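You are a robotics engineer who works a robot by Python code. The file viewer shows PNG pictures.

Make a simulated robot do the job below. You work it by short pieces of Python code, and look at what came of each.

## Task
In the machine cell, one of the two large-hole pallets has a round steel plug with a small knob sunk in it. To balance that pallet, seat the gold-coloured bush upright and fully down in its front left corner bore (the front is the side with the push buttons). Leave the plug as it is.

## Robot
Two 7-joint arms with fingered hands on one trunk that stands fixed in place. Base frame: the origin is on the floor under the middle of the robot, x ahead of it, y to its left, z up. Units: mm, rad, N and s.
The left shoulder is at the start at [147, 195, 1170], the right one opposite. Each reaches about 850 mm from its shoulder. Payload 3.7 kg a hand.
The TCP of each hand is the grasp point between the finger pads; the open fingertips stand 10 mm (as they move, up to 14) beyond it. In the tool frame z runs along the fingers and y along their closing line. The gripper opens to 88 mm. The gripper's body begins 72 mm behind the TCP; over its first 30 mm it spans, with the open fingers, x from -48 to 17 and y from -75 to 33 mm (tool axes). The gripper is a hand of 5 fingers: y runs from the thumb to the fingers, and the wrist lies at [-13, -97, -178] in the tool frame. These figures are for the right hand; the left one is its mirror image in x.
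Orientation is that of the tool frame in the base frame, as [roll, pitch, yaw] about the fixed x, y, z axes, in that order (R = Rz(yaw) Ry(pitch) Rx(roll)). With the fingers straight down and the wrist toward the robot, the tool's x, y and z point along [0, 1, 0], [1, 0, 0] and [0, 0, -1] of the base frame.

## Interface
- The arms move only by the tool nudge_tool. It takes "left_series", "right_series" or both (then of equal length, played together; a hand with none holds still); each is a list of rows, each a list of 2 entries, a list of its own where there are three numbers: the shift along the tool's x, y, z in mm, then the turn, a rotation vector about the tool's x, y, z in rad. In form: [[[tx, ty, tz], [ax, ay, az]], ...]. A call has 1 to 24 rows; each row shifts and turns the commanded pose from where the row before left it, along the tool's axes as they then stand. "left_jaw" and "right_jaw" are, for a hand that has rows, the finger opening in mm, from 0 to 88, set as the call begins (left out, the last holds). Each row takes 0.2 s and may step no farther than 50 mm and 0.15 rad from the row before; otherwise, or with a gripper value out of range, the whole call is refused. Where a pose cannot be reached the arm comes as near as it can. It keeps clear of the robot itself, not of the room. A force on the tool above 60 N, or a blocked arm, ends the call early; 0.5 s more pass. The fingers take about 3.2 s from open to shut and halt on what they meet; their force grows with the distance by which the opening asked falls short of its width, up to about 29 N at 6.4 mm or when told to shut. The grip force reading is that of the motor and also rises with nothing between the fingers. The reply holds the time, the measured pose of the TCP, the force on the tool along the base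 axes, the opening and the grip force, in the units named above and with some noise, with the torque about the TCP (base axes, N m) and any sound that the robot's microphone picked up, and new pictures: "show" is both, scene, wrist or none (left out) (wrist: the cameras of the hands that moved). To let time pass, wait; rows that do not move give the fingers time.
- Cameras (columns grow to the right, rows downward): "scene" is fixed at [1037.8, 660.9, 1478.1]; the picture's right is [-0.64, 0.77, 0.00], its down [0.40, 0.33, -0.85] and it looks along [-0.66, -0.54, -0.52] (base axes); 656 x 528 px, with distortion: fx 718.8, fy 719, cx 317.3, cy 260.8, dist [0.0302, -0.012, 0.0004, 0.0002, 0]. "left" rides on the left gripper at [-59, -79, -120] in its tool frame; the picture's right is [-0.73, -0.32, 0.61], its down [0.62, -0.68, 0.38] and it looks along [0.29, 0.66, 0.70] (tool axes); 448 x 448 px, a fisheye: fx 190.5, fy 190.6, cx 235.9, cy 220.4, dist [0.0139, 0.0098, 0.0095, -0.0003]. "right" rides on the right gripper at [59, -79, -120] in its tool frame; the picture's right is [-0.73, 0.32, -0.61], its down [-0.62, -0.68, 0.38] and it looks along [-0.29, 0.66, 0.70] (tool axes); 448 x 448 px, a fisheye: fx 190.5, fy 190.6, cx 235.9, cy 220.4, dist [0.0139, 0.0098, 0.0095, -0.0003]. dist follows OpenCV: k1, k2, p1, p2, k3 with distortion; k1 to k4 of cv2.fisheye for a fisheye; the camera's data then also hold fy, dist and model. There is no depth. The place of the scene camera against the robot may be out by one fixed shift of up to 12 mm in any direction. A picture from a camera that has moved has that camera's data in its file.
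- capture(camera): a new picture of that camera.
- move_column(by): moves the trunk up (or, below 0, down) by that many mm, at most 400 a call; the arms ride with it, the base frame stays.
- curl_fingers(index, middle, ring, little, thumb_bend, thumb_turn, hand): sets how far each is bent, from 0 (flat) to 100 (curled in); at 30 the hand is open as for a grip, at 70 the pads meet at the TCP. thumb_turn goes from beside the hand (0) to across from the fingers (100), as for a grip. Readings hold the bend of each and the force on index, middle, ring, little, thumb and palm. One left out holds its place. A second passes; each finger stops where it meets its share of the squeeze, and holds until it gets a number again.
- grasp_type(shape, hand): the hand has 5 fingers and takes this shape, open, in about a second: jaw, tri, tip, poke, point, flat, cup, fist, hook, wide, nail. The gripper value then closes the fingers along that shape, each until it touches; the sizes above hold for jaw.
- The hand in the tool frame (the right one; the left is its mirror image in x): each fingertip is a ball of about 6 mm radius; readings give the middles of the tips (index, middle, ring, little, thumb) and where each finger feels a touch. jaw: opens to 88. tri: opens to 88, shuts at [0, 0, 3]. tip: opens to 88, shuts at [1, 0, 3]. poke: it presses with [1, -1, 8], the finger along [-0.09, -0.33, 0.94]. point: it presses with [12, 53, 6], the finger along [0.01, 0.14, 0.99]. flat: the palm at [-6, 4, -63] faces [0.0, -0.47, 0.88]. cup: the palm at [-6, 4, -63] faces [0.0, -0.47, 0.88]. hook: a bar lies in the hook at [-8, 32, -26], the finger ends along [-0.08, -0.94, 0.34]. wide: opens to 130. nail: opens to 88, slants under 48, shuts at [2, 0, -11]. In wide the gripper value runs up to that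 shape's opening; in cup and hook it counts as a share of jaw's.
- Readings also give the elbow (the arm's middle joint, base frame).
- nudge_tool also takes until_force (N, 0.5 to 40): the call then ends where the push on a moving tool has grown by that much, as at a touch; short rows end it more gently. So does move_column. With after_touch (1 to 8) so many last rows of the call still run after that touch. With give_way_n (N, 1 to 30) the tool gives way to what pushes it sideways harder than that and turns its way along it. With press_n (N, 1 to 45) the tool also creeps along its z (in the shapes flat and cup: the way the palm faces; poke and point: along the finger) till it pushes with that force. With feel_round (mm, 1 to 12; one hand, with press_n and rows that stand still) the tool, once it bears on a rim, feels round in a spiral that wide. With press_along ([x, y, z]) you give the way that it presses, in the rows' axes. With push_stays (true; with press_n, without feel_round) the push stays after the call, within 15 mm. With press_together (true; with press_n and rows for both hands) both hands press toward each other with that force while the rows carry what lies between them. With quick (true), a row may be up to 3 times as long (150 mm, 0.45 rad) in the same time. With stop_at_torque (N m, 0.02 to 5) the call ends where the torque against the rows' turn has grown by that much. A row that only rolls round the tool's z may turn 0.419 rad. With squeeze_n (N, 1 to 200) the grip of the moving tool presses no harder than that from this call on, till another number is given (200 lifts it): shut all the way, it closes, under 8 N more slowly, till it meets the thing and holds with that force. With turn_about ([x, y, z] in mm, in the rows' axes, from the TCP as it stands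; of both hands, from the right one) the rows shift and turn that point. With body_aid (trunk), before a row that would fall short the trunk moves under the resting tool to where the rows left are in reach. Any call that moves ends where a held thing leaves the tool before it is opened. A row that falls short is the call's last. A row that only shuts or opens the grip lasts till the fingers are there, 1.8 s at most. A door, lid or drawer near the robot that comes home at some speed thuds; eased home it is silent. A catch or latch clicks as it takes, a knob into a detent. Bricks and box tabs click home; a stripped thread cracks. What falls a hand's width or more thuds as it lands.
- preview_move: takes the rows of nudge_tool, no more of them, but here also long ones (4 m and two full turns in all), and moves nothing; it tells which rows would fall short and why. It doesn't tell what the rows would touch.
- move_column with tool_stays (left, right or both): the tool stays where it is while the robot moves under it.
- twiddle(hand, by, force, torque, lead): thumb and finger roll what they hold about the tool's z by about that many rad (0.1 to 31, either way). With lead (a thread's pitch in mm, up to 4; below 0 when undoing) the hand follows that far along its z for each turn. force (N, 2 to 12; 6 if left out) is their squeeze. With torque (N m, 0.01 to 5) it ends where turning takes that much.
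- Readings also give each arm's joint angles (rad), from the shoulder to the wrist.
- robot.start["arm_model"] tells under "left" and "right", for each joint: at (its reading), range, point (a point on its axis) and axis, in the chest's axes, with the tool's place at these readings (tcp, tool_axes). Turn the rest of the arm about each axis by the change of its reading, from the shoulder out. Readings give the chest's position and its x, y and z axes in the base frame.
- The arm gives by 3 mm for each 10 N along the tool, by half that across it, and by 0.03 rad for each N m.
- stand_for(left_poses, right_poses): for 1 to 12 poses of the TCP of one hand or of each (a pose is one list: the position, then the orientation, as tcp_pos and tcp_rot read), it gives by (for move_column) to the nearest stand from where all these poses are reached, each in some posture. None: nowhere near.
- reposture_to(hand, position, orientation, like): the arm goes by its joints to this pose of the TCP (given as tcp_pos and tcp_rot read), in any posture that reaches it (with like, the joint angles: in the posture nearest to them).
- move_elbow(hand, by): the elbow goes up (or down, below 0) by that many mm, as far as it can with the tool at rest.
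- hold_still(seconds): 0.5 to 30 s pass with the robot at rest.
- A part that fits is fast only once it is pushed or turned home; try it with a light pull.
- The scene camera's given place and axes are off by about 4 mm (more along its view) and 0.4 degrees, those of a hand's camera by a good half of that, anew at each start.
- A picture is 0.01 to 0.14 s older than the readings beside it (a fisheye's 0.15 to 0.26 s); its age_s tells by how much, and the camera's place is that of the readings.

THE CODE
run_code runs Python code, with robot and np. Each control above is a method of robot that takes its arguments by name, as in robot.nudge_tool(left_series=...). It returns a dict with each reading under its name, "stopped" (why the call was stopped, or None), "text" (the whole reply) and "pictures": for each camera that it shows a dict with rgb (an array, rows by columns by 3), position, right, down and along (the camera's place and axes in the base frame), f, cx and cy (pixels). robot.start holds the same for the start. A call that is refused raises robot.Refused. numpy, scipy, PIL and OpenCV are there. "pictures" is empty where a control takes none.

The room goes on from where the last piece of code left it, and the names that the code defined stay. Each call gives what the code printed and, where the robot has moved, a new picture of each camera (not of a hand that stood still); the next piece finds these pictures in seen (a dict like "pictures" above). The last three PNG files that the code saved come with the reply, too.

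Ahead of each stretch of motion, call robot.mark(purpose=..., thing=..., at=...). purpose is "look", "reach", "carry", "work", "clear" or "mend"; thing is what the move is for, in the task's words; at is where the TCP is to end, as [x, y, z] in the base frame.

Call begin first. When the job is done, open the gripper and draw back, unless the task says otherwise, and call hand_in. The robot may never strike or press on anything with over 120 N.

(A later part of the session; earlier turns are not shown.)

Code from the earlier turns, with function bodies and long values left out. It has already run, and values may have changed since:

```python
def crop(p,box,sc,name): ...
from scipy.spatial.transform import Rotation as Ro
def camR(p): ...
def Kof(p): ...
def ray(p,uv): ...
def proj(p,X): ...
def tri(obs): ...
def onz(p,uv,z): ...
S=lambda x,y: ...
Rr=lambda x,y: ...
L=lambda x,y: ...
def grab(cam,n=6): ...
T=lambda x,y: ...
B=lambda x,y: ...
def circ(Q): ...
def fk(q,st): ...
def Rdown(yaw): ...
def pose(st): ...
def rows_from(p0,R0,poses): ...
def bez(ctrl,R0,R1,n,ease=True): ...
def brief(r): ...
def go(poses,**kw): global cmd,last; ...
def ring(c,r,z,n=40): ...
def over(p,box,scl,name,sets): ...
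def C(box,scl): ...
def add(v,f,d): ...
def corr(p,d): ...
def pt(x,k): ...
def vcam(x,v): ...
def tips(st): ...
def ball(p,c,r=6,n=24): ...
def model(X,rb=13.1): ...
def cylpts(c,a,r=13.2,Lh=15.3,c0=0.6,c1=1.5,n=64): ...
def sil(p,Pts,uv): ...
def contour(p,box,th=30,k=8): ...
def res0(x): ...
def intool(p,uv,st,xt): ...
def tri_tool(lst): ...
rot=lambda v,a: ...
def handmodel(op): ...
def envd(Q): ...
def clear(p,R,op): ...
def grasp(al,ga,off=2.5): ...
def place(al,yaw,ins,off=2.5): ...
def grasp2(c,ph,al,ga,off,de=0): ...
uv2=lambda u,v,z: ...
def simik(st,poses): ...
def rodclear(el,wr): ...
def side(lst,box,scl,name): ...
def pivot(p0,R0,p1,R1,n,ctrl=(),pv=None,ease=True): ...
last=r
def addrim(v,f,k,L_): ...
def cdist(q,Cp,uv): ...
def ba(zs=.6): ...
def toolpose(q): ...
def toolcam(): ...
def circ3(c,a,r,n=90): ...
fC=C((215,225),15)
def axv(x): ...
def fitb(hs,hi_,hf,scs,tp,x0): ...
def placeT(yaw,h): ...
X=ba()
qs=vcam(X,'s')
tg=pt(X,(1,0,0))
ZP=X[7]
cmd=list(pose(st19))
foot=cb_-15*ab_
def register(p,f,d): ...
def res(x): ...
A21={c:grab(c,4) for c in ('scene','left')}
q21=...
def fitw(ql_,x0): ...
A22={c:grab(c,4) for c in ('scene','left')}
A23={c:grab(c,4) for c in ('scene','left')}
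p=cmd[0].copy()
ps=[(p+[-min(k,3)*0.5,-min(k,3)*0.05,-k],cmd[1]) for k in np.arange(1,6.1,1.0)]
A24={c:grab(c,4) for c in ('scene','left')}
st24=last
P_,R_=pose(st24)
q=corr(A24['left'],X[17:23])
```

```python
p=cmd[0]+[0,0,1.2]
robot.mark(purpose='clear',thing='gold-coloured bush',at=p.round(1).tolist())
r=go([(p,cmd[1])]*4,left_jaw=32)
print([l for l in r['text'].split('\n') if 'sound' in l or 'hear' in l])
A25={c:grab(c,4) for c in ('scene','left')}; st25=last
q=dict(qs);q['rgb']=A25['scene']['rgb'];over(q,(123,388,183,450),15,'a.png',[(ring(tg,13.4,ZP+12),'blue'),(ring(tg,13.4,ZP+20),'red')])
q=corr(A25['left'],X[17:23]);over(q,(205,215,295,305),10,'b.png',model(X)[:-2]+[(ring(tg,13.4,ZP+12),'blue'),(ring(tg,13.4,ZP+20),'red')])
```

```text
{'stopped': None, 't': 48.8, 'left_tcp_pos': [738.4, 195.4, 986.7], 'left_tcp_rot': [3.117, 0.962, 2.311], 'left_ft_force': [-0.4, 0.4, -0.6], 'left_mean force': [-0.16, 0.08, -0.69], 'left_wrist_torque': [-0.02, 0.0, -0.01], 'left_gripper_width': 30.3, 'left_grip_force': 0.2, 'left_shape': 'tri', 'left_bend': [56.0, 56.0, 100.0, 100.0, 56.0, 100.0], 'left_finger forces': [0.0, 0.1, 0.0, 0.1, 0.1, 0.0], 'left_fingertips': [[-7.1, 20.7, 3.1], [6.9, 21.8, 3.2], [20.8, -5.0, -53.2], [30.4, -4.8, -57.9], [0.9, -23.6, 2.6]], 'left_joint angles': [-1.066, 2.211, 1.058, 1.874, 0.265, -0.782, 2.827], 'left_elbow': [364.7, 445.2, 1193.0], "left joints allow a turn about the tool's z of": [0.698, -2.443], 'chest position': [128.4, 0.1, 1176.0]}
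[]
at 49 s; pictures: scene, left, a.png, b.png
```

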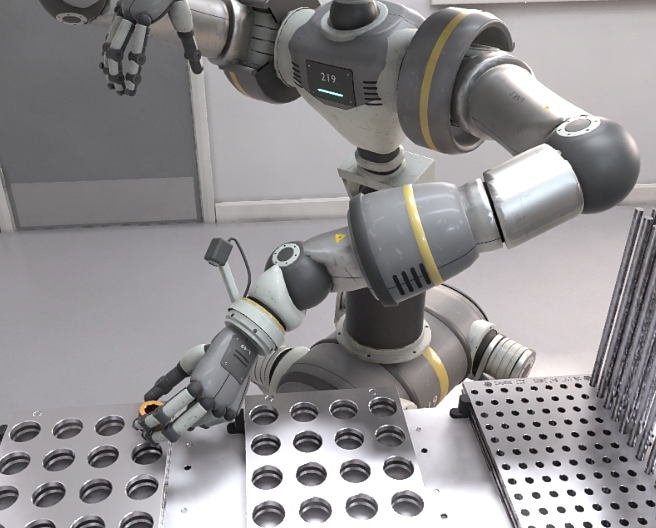

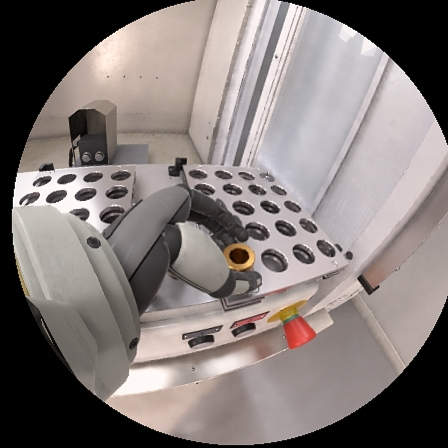

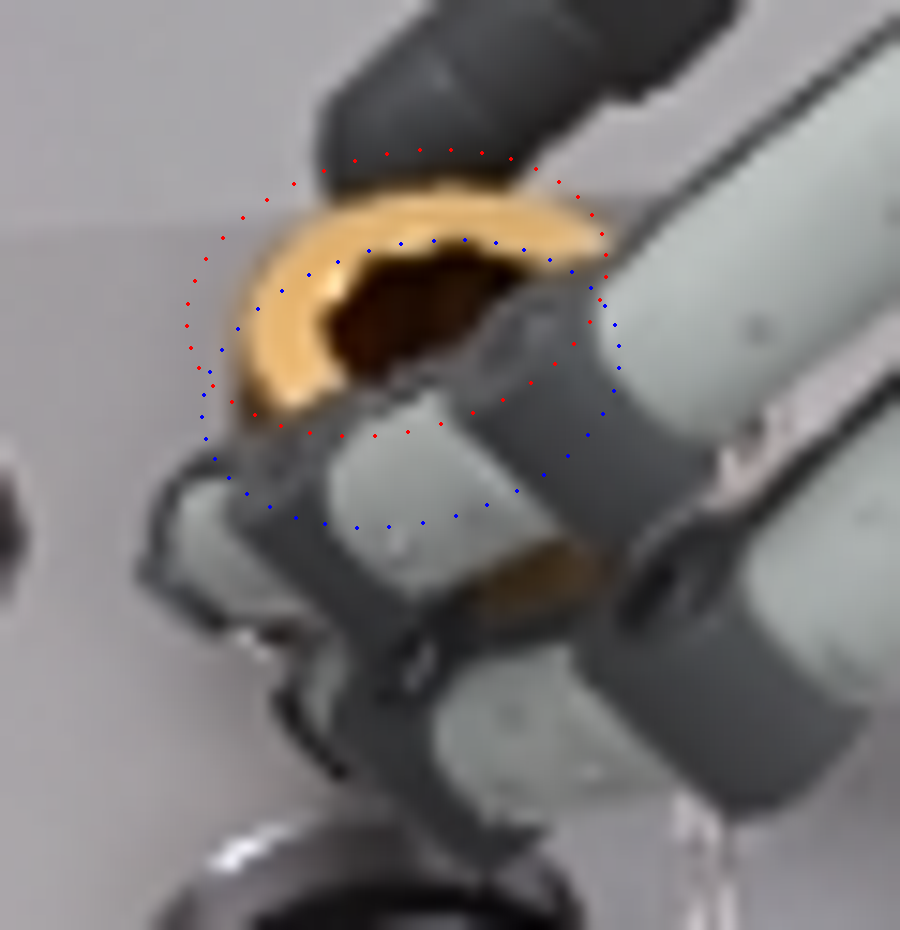

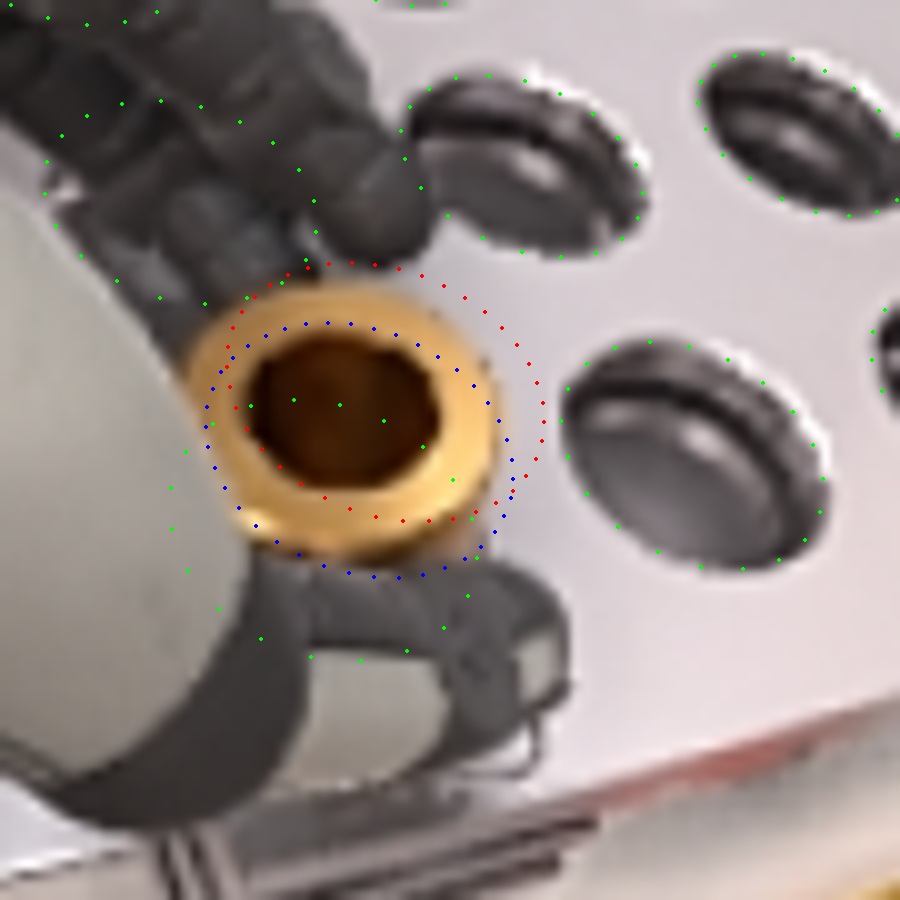

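```python
A25b={c:grab(c,3) for c in ('scene','left','right')}
print(np.abs(A25b['scene']['flt'][395:430,130:170]-A25['scene']['flt'][395:430,130:170]).mean())
fH=C((123,388),15);fI=C((205,215),10);q25=corr(A25['left'],X[17:23])
s_sil=np.array([fH(*a) for a in [(232,330),(250,270),(295,225),(360,195),(440,182),(520,188),(585,212),(620,245),(236,410)]])
s_in=np.array([fH(*a) for a in [(322,325),(362,268),(450,240),(520,262),(345,380)]])
h_sil=np.array([fI(*a) for a in [(185,365),(225,305),(290,279),(350,277),(420,298),(475,348),(502,420),(495,490)]])
h_in=np.array([fI(*a) for a in [(246,400),(275,352),(335,333),(400,345),(438,395),(432,455),(375,489),(310,486),(262,450)]])
h_sh=np.array([fI(*a) for a in [(262,540),(330,561),(400,555),(460,528)]])
cw,aw=fitw(q25,tg+[0,0,4]);print(np.degrees(np.arccos(aw[2])),np.degrees(np.arctan2(aw[1],aw[0])))
q=dict(qs);q['rgb']=A25b['scene']['rgb'];over(q,(123,388,183,450),15,'a.png',[(cylpts(cw,aw,13.49,15,.8,.8)[:128],'blue')])
q=dict(q25);q['rgb']=A25b['left']['rgb'];over(q,(205,215,295,305),10,'b.png',[(cylpts(cw,aw,13.49,15,.8,.8)[:128],'blue')])
UV=np.array([[1,-1,0],[1,1,0],[0,0,2**.5]])/2**.5
print((tips(st25)-tg)@UV.T)
```

```text
0.49484126984126986
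axis [-0.154  0.074  0.985] foot [  2.385   0.052 -11.507] centre [0.075 1.159 3.272] top [-2.236  2.265 18.052] 0.825815821712382
9.832819380823583 154.40552039347776
[[  7.243  19.931  20.971]
 [ -0.645  21.391   9.445]
 [-55.525  -4.334  29.91 ]
 [-64.86   -3.828  24.724]
 [  1.155 -24.137  14.071]]
at 49 s; pictures: a.png, b.png
```

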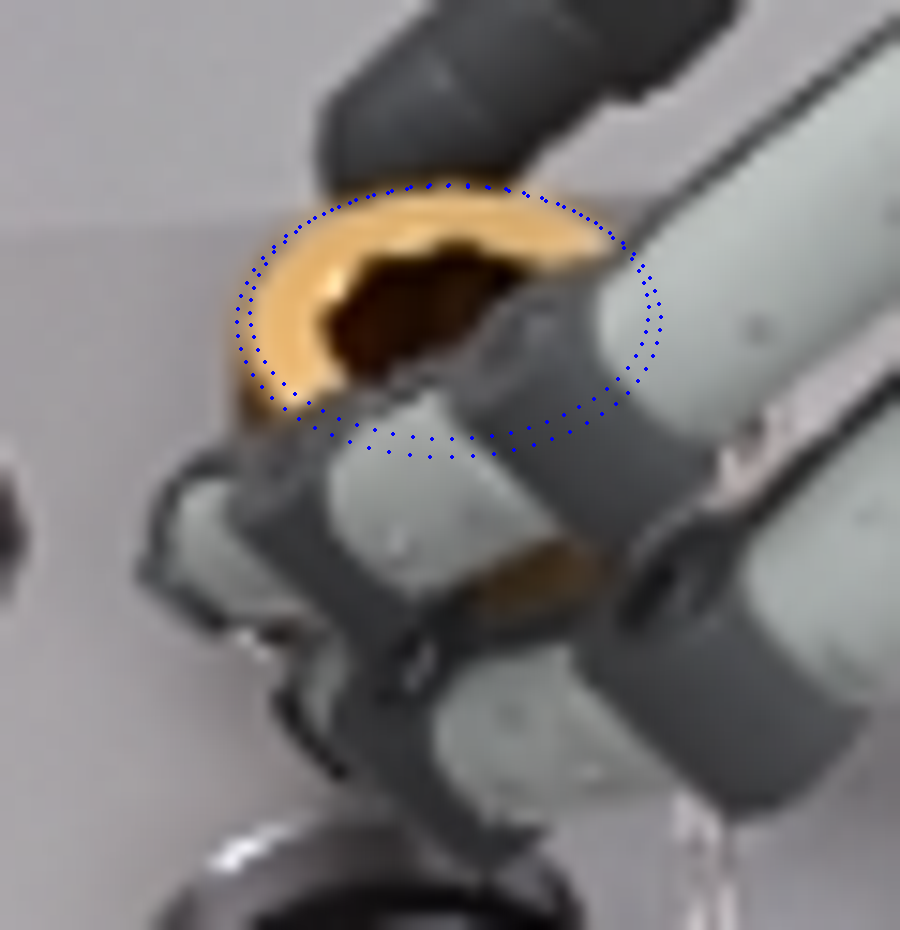

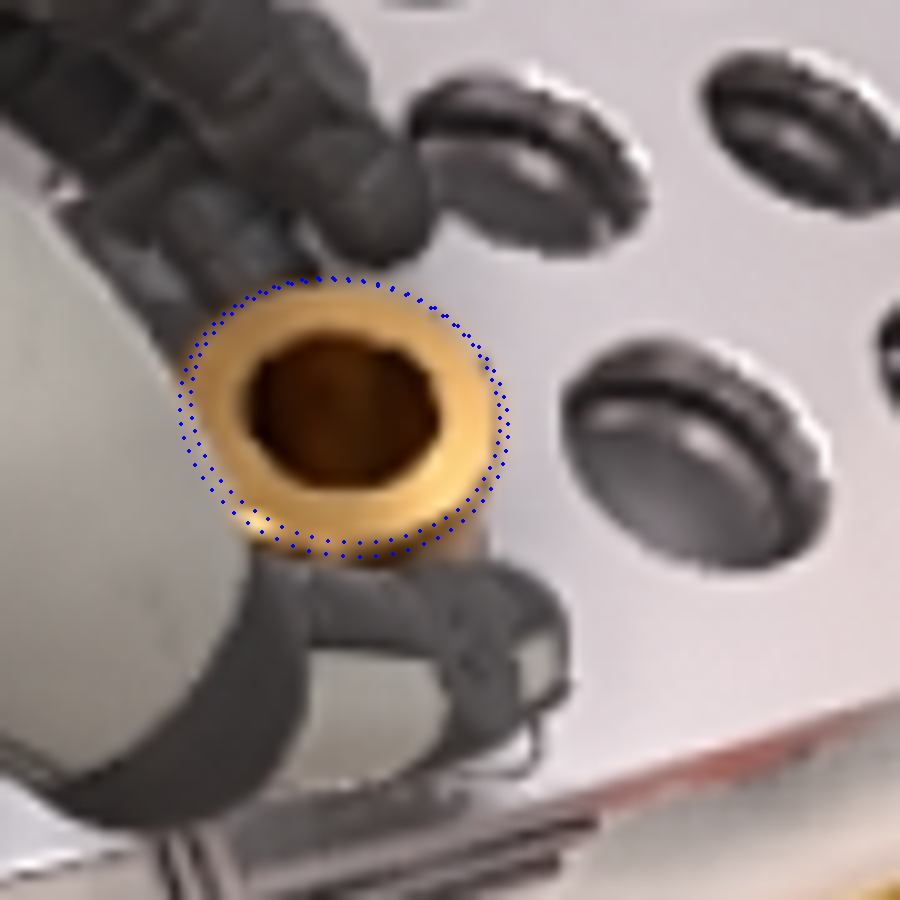

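```python
aw=np.array([-0.145,0.088,0.985]);aw/=np.linalg.norm(aw)
topc=tg+[-2.24,2.2,18.05]
Rt=Ro.from_rotvec(np.cross([0,0,1],aw)).as_matrix()
Rfin=rot([1,0,0],np.radians(-4))@Rdown(0.03)
Rg=Rt@Rfin;pc2=np.array([-0.4,-0.7,2.6])
pg=topc-5.3*aw-Rg@pc2
# present pose, averaged over the last readings
P_,R_=pose(st25);cmd=[(P_+pose(st24)[0]+[0,0,1.2])/2,R_];print(cmd[0],pg)
ps=pivot(cmd[0],cmd[1],pg,Rg,13,[topc+[0,0,4]],pv=pc2)
pend=tg+[0,0,7]-Rfin@pc2
o=simik(st25,ps+bez([pg,pend],Rg,Rfin,3));print(o[-1][0],[rodclear(a[1],a[2]) for a in o])
print([min(clear(*p,32).values()) for p in ps])
def bushd(p,R,op):
    m=np.vstack(list(handmodel(op).values()));Q=m[:,:3]@R.T+p-topc;h=Q@aw;rr=np.linalg.norm(Q-np.outer(h,aw),axis=1)-13.5
    return round(float((np.hypot(np.maximum(h,0),np.maximum(rr,0))-m[:,3]).min()),1)
print([bushd(*p,36) for p in ps])
t=robot.preview_move(left_series=rows_from(cmd[0],cmd[1],ps+[(pend,Rfin)]))['text'].split('\n')[0];print(t)
```

```text
[738.8  194.95 987.  ] [737.534 198.431 985.473]
[-0.762  2.506  0.786  1.57   1.386 -0.662  1.136] [28, 30, 34, 40, 50, 63, 79, 98, 117, 135, 134, 133, 132, 130, 125, 121]
[3.7, 4.8, 6.1, 7.3, 7.6, 7.1, 6.4, 5.5, 4.6, 3.6, 2.7, 1.9, 1.5]
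[1.7, 2.0, 2.4, 2.9, 3.3, 3.5, 3.3, 3.3, 3.4, 3.5, 3.6, 3.7, 3.8]
every row is in reach
at 49 s; pictures: scene
```

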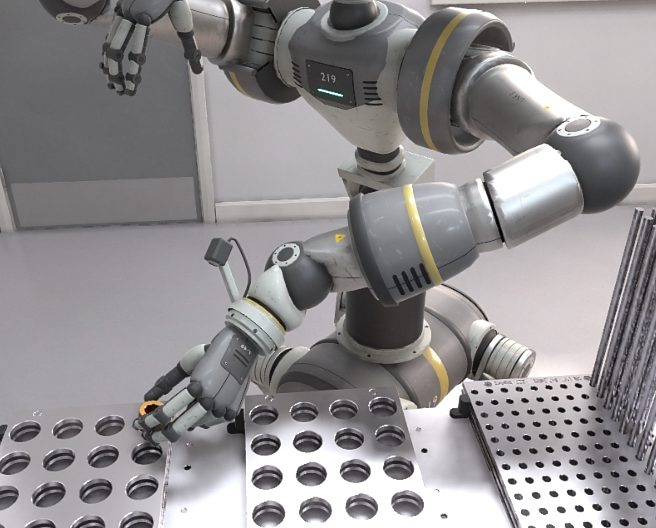

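```python
pg=topc-4.7*aw-Rg@pc2
robot.mark(purpose='mend',thing='gold-coloured bush',at=pg.round(1).tolist())
ps=pivot(cmd[0],cmd[1],pg,Rg,14,[topc+[0,0,6]],pv=pc2)
r=go(ps+[ps[-1]]*2,left_jaw=36)
A26={c:grab(c,4) for c in ('scene','left')}; st26=last
q=dict(qs);q['rgb']=A26['scene']['rgb'];over(q,(108,375,198,465),11,'a.png',[(cylpts(topc-15*aw,aw,13.49,15,.8,.8)[:128],'blue')]+[(ball(q,t),'yellow') for t in tips(st26)[[0,1,4]]])
q=corr(A26['left'],X[17:23]);over(q,(190,160,340,310),7,'b.png',model(X)[:-2]+[(cylpts(topc-15*aw,aw,13.49,15,.8,.8)[:128],'blue')])
crop(A26['left'],(215,225,275,285),15,'c.png')
print(pg,pose(st26)[0])
```

```text
{'stopped': None, 't': 52.2, 'left_tcp_pos': [737.4, 197.1, 985.9], 'left_tcp_rot': [2.995, 0.164, 1.583], 'left_ft_force': [0.5, 0.2, 0.1], 'left_mean force': [-0.08, 0.01, 0.27], 'left_wrist_torque': [0.0, -0.01, 0.01], 'left_gripper_width': 35.3, 'left_grip_force': 0.1, 'left_shape': 'tri', 'left_bend': [54.0, 54.0, 95.0, 96.0, 54.0, 100.0], 'left_finger forces': [0.0, 0.0, 0.0, 0.0, 0.0, 0.0], 'left_fingertips': [[-8.0, 24.5, 3.2], [8.4, 24.0, 3.4], [20.9, -6.1, -45.8], [29.4, -6.7, -51.6], [0.6, -24.8, 3.2]], 'left_joint angles': [-0.703, 2.456, 0.688, 1.686, 1.056, -0.503, 1.491], 'left_elbow': [388.1, 393.3, 1288.0], "left joints allow a turn about the tool's z of": [0.349, -1.047], 'chest position': [128.4, -0.0, 1176.2]}
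[737.447 198.484 986.064] [737.4 197.1 985.9]
at 52 s; pictures: scene, left, a.png, b.png, c.png
```

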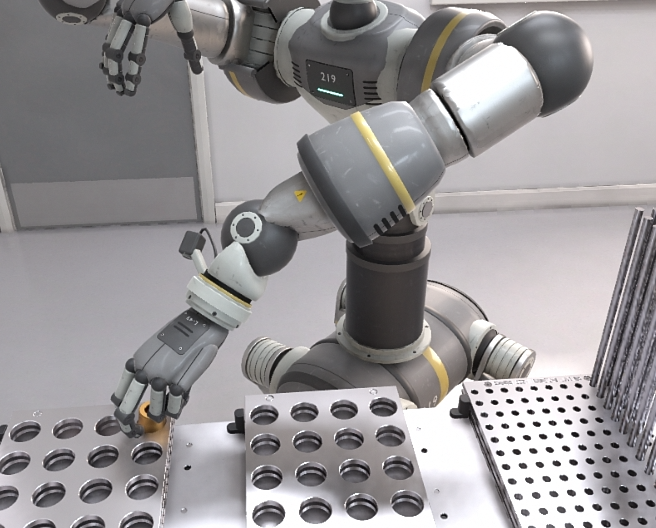

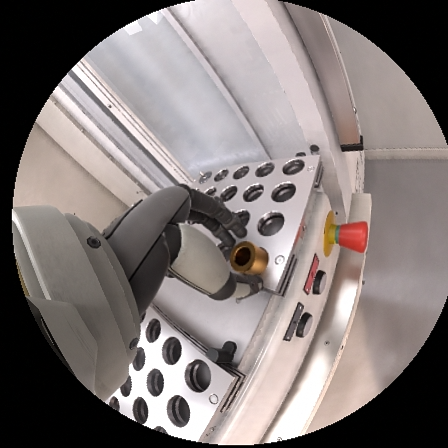

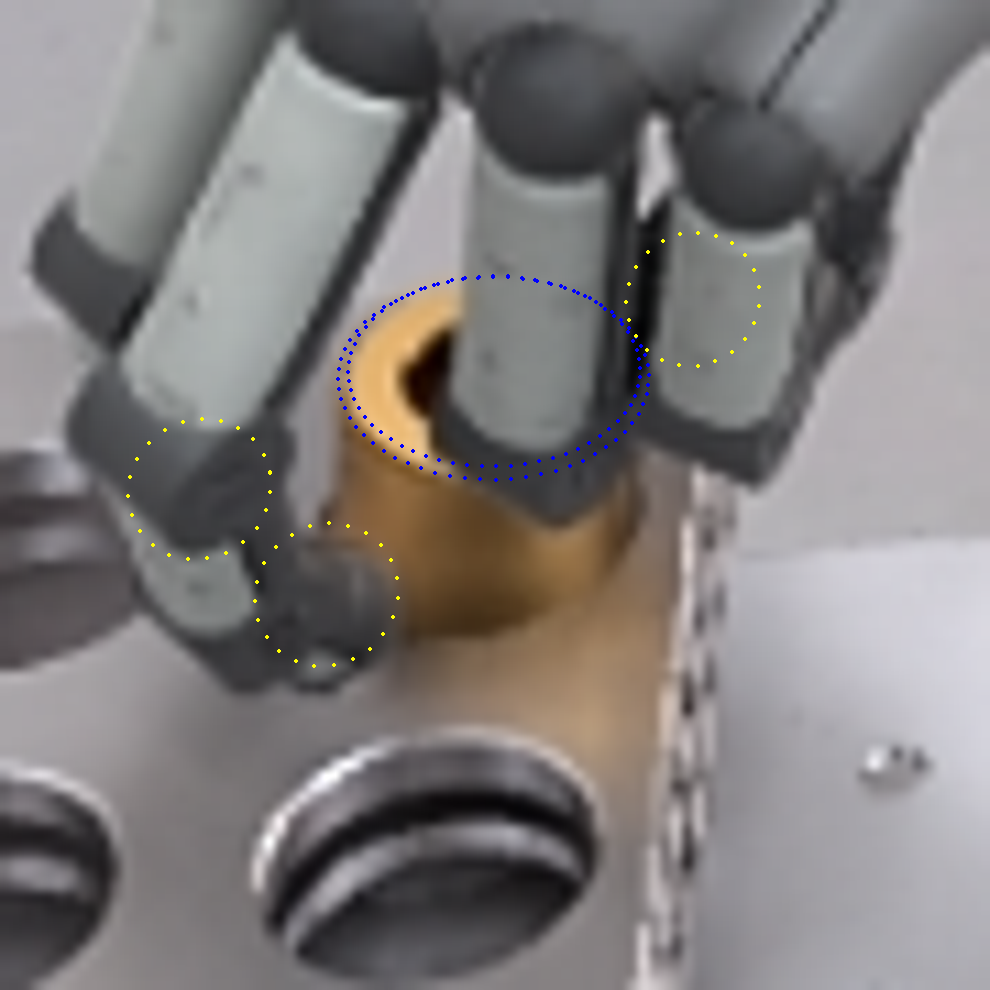

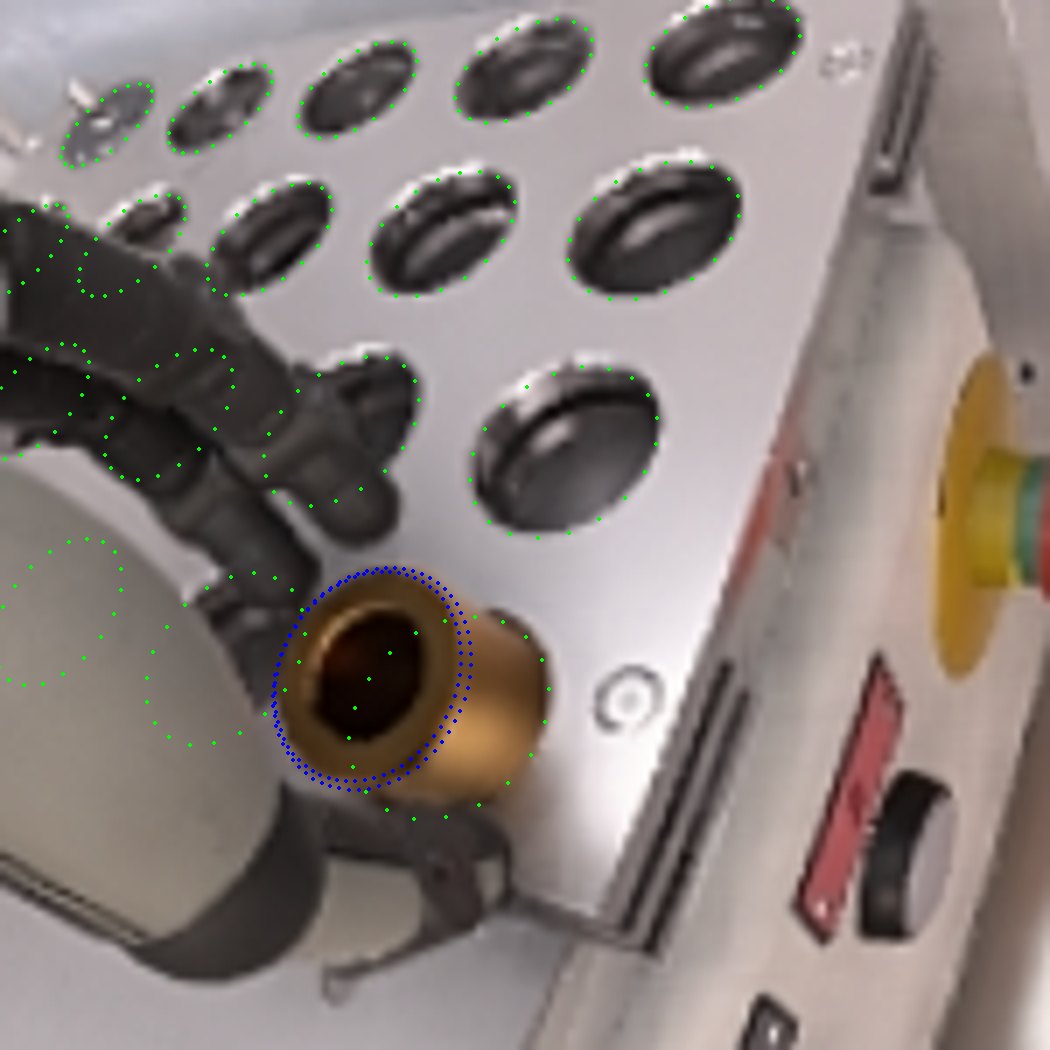

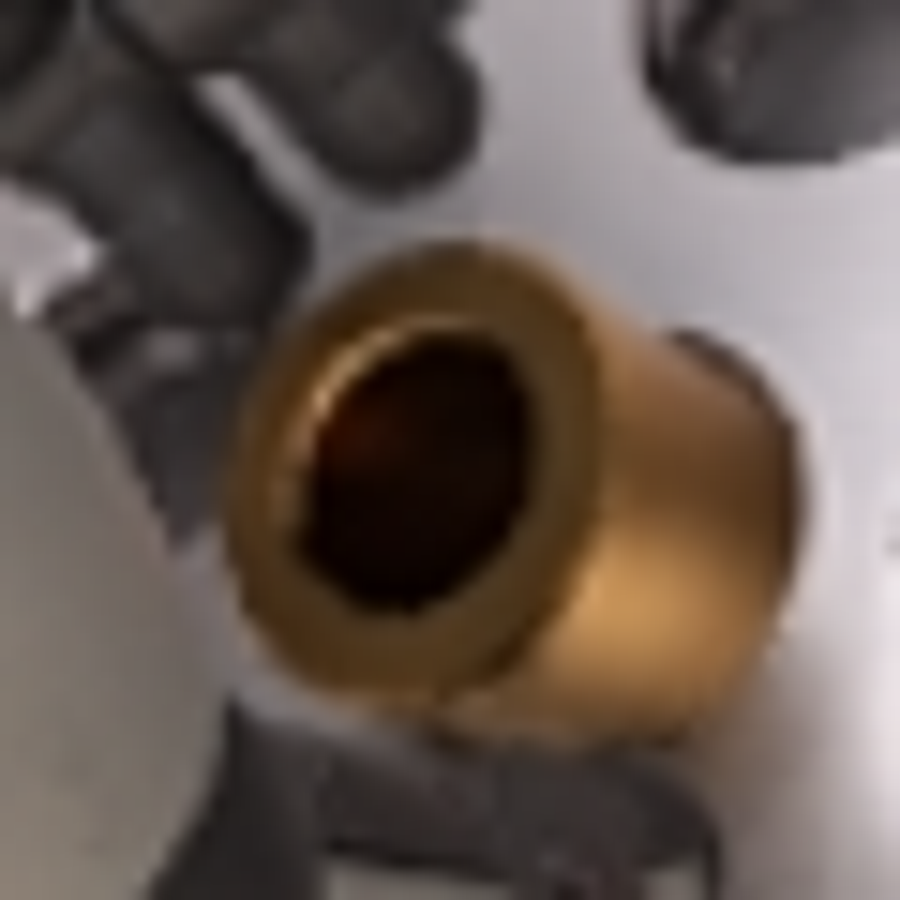

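```python
bias=np.array([0,0.8,0])
r=go([(pg+bias,Rg)]*5,left_jaw=0,squeeze_n=8)
ff=r['left_finger forces']
if min(ff[0],ff[1],ff[4])>1.5:
    top2=tg+[0.4,0,20.8]
    p2=top2-[0,0,4.7]-Rfin@pc2+bias
    robot.mark(purpose='mend',thing='gold-coloured bush',at=(p2-[0,0,9]).round(1).tolist())
    ps=pivot(cmd[0],cmd[1],p2,Rfin,7,pv=pc2)
    r=go(ps+[ps[-1]]*4)
A27={c:grab(c,4) for c in ('scene','left')}; st27=last
up=np.array([0,0,1.])
q=dict(qs);q['rgb']=A27['scene']['rgb'];over(q,(123,388,183,450),15,'a.png',[(cylpts(tg+[0,0,5.8],up,13.49,15,.8,.8)[:128],'blue')])
q=corr(A27['left'],X[17:23]);over(q,(190,160,340,310),7,'b.png',model(X)[:-2]+[(cylpts(tg+[0,0,5.8],up,13.49,15,.8,.8)[:128],'blue')])
crop(A27['left'],(215,225,275,285),15,'c.png')
```

```text
{'stopped': None, 't': 54.6, 'left_tcp_pos': [738.3, 199.9, 985.3], 'left_tcp_rot': [2.993, 0.164, 1.583], 'left_ft_force': [0.2, 1.3, 0.9], 'left_mean force': [-0.2, 0.65, 0.02], 'left_wrist_torque': [0.05, 0.02, -0.02], 'left_gripper_width': 21.0, 'left_grip_force': 6.3, 'left_shape': 'tri', 'left_bend': [62.0, 63.0, 100.0, 100.0, 60.0, 100.0], 'left_finger forces': [2.2, 3.3, 0.0, 0.0, 5.1, 0.0], 'left_fingertips': [[-7.4, 16.3, 3.0], [6.7, 14.5, 3.1], [21.0, -5.8, -52.3], [29.4, -5.0, -57.6], [-0.5, -19.0, 2.3]], 'left_touch': [[-4.4, 12.1, 2.9], [5.0, 9.6, 3.3], None, None, [-1.0, -13.3, 3.6]], 'left_joint angles': [-0.717, 2.44, 0.714, 1.686, 1.058, -0.518, 1.468], 'left_elbow': [391.5, 396.3, 1284.9], "left joints allow a turn about the tool's z of": [0.349, -1.047], 'chest position': [128.4, 0.2, 1176.0]}
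{'stopped': None, 't': 56.9, 'left_tcp_pos': [739.4, 198.2, 987.0], 'left_tcp_rot': [3.141, 0.073, 1.602], 'left_ft_force': [-0.8, -0.6, -0.7], 'left_mean force': [-0.04, 0.3, -0.91], 'left_wrist_torque': [-0.01, -0.03, 0.0], 'left_gripper_width': 19.5, 'left_grip_force': 8.0, 'left_shape': 'tri', 'left_bend': [62.0, 65.0, 100.0, 100.0, 60.0, 100.0], 'left_finger forces': [4.0, 3.4, 0.0, 0.0, 6.4, 0.0], 'left_fingertips': [[-6.9, 15.5, 3.1], [7.8, 13.6, 3.1], [20.8, -3.9, -54.8], [31.4, -5.1, -58.8], [-0.1, -17.6, 3.5]], 'left_touch': [[-5.9, 11.6, 3.3], [5.4, 10.1, 3.0], None, None, [-1.4, -13.9, 2.3]], 'left_joint angles': [-0.803, 2.461, 0.892, 1.571, 1.356, -0.737, 1.1], 'left_elbow': [402.5, 385.8, 1266.7], "left joints allow a turn about the tool's z of": [1.396, -0.698], 'chest position': [128.8, 0.2, 1175.6]}
at 57 s; pictures: scene, left, a.png, b.png, c.png
```

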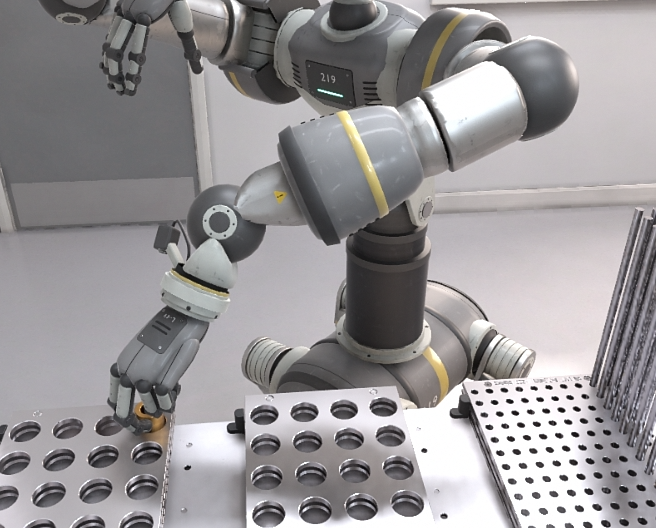

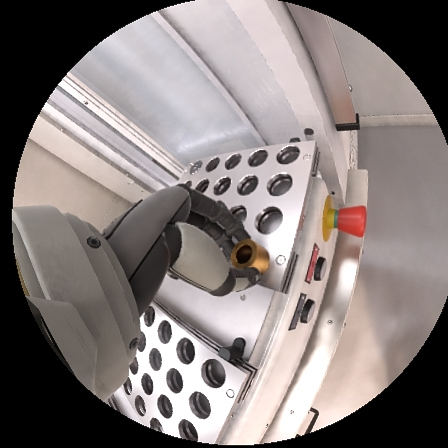

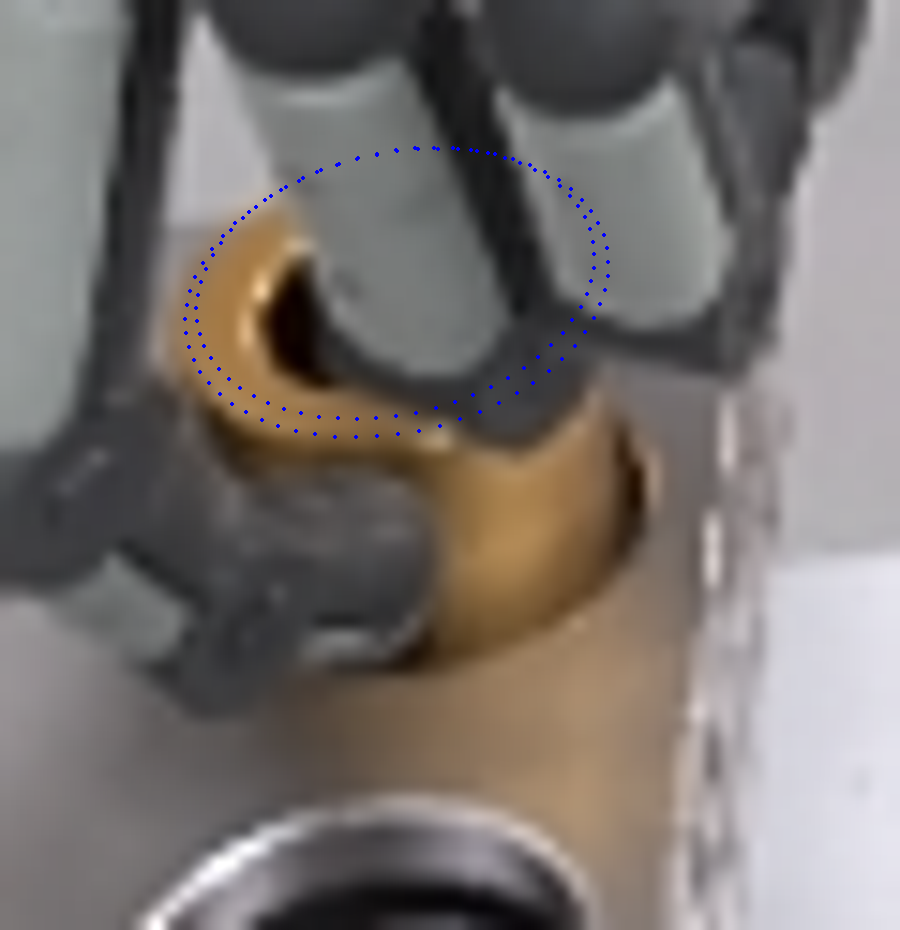

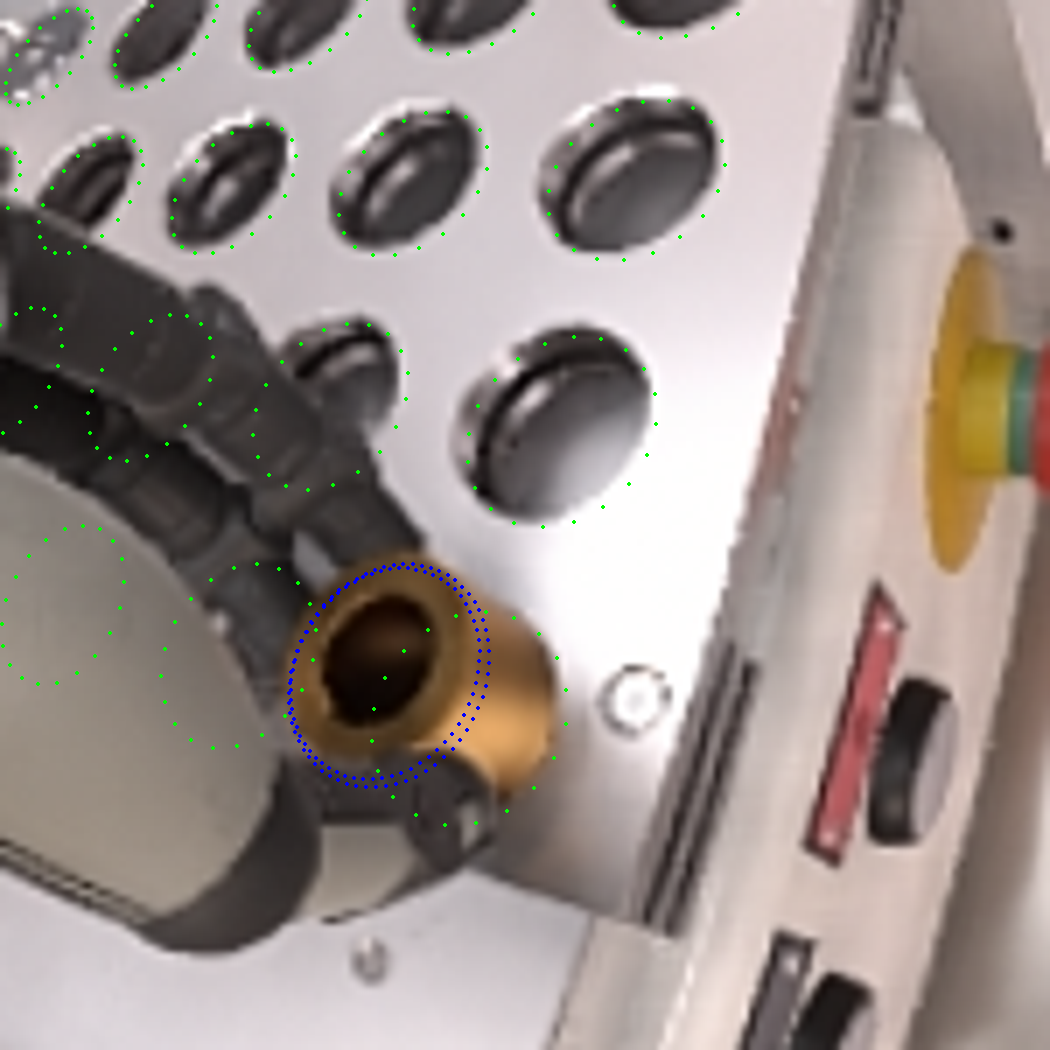

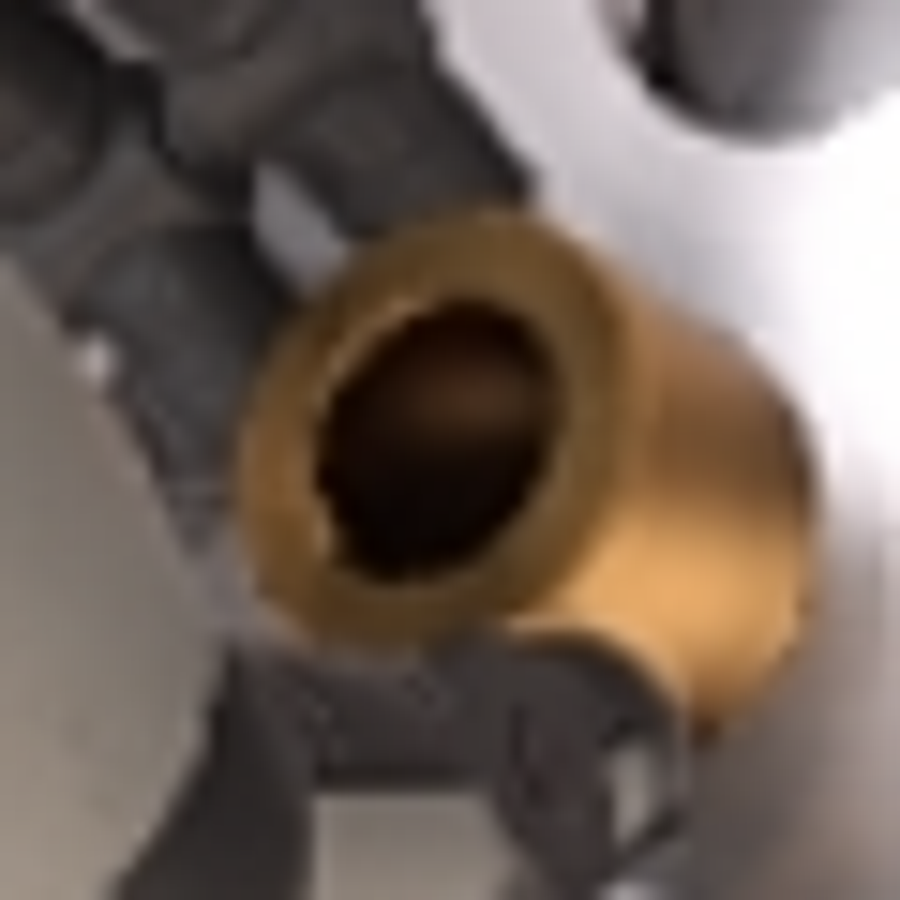

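```python
q27=register(A27['left'],C((190,160),7),{(1,1,0):(552,421),(1,2,0):(627,172),(1,2,1):(404,175),(1,2,2):(226,182),(1,2,3):(87,188),(1,3,3):(160,33)})
s_sil=np.array([fH(*a) for a in [(168,330),(185,268),(225,222),(275,188),(605,400),(625,470)]])
s_in=np.array([fH(*a) for a in [(258,325),(275,285),(305,258),(275,365),(325,387)]])
h_sil=np.array([fC(*a) for a in [(236,490),(255,395),(305,310),(380,240),(470,207),(540,218),(600,258),(680,310),(250,585),(300,638)]])
h_in=np.array([fC(*a) for a in [(315,470),(345,380),(420,315),(490,302),(548,345),(558,425),(520,510),(450,570),(385,583),(332,545)]])
h_sh=np.array([fC(*a) for a in [(640,370),(636,460),(590,550),(515,618)]])
cw,aw=fitw(q27,tg+[0,0,5])
q=dict(qs);q['rgb']=A27['scene']['rgb'];over(q,(123,388,183,450),15,'a.png',[(cylpts(cw,aw,13.49,15,.8,.8)[:128],'blue'),(ring(tg,14.2,ZP),'lime')])
over(q27,(215,225,275,285),15,'b.png',[(cylpts(cw,aw,13.49,15,.8,.8)[:128],'blue'),(ring(tg,14.2,ZP),'lime')])
```

```text
reg [ 0.83   0.954 -0.508 -0.001  0.001  0.   ] 0.5411787558823671
axis [0.044 0.058 0.997] foot [-0.187 -1.678 -9.658] centre [ 0.469 -0.804  5.302] top [ 1.124  0.069 20.262] 1.0261741750245434
at 57 s; pictures: a.png, b.png
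```

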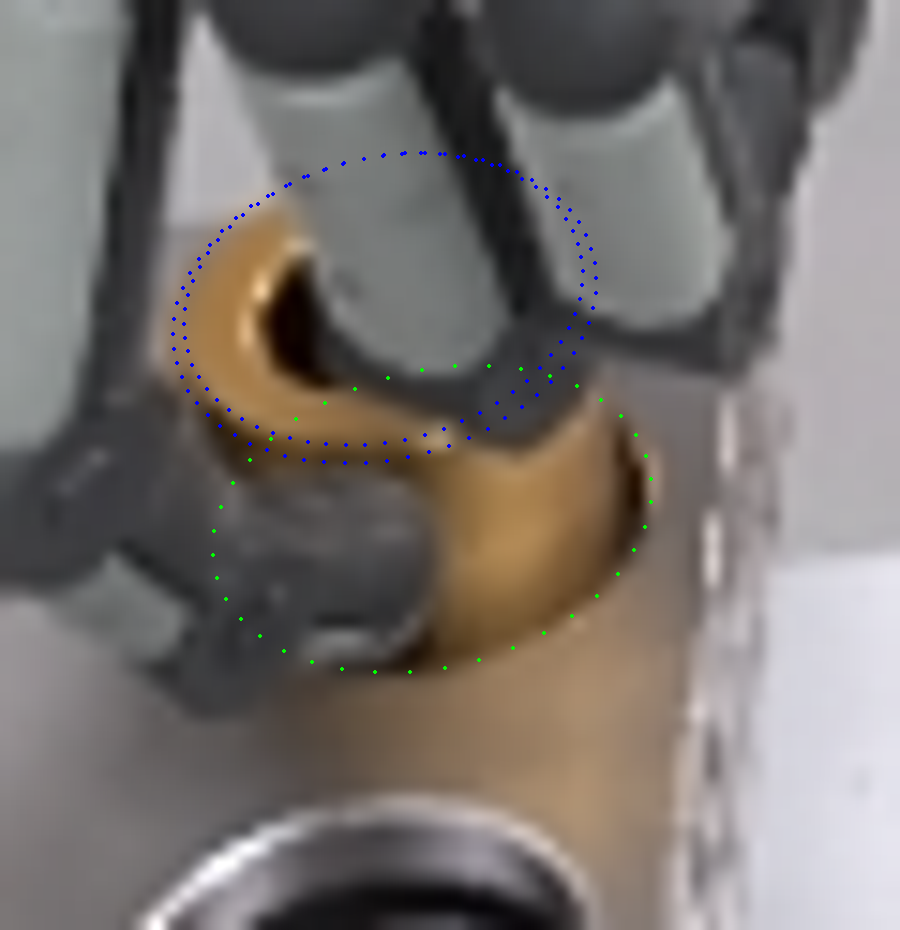

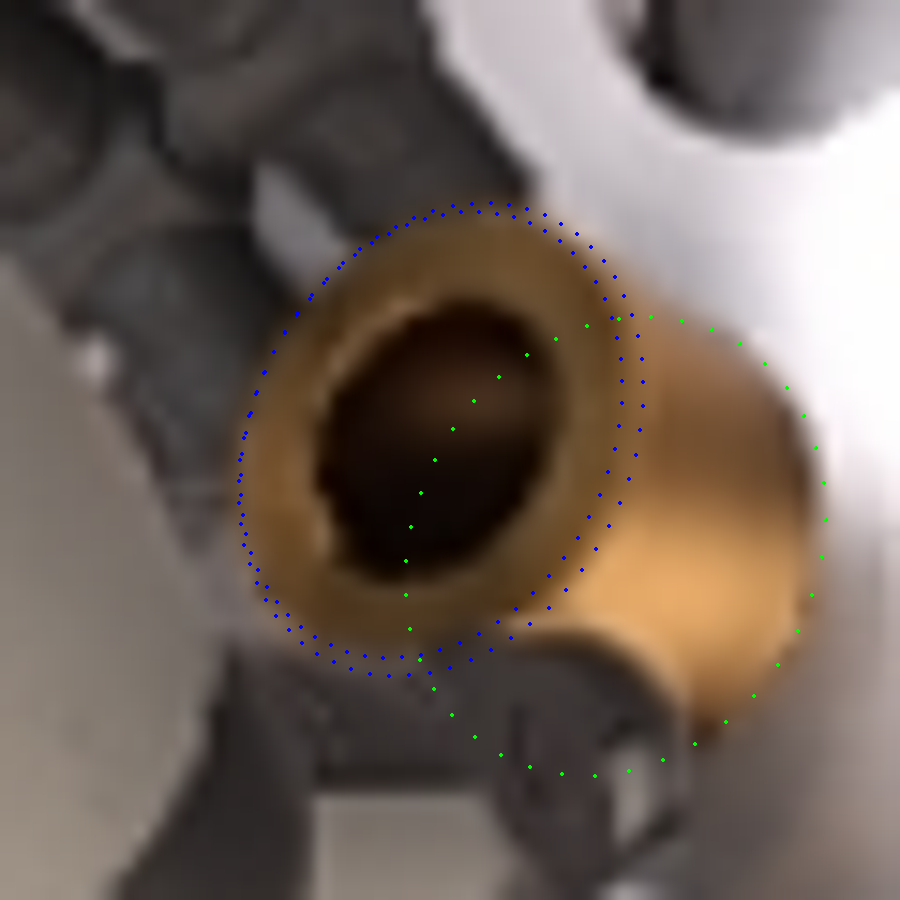

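```python
a_=np.array([0.03,0.042,1]);a_/=np.linalg.norm(a_)
dR=Ro.from_rotvec(np.cross(a_,up)).as_matrix();Rn=dR@cmd[1]
pn=cmd[0]+cmd[1]@pc2+[-0.55,-0.1,0]-Rn@pc2
robot.mark(purpose='work',thing='gold-coloured bush',at=(pn-[0,0,9]).round(1).tolist())
ps=pivot(cmd[0],cmd[1],pn,Rn,3,pv=pc2)+[(pn-[0,0,k],Rn) for k in np.arange(1,11.1,1)]
r=go(ps,until_force=2.5)
A28={c:grab(c,4) for c in ('scene','left')}; st28=last
q=dict(qs);q['rgb']=A28['scene']['rgb'];over(q,(123,388,183,450),15,'a.png',[(ring(tg,13.4,ZP+12),'blue'),(ring(tg,13.4,ZP+20),'red')])
q=corr(A28['left'],X[17:23]);over(q,(190,160,340,310),7,'b.png',model(X)[:-2]+[(ring(tg,13.4,ZP+12),'blue'),(ring(tg,13.4,ZP+20),'red')])
crop(A28['left'],(215,225,275,285),15,'c.png')
```

```text
{'stopped': "stopped in row 12 (left hand): the force on the tool changed by as much as was asked; the commanded pose now lies on the row's line, as far along as the tool got", 't': 59.8, 'left_tcp_pos': [739.6, 196.2, 983.0], 'left_tcp_rot': [3.112, 0.029, 1.602], 'left_ft_force': [-1.3, 0.0, 0.3], 'left_wrist_torque': [0.01, 0.03, 0.0], 'left_gripper_width': 19.3, 'left_grip_force': 7.8, 'left_shape': 'tri', 'left_bend': [62.0, 64.0, 100.0, 100.0, 60.0, 100.0], 'left_finger forces': [4.1, 3.9, 0.1, 0.1, 8.1, 0.0], 'left_fingertips': [[-7.2, 16.5, 3.1], [7.0, 13.4, 2.0], [20.8, -3.9, -54.8], [31.4, -5.1, -58.8], [-0.1, -17.6, 1.3]], 'left_touch': [[-6.6, 10.9, 2.8], [3.9, 10.5, 3.1], None, None, [-1.3, -15.4, 3.7]], 'left_joint angles': [-0.799, 2.475, 0.869, 1.597, 1.267, -0.744, 1.175], 'left_elbow': [404.0, 383.0, 1267.9], "left joints allow a turn about the tool's z of": [1.571, -0.698], 'chest position': [128.7, 0.1, 1175.5]}
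{'stopped in row 12 (left hand)': "the force on the tool changed by as much as was asked; the commanded pose now lies on the row's line, as far along as the tool got"}
at 60 s; pictures: scene, left, a.png, b.png, c.png
```

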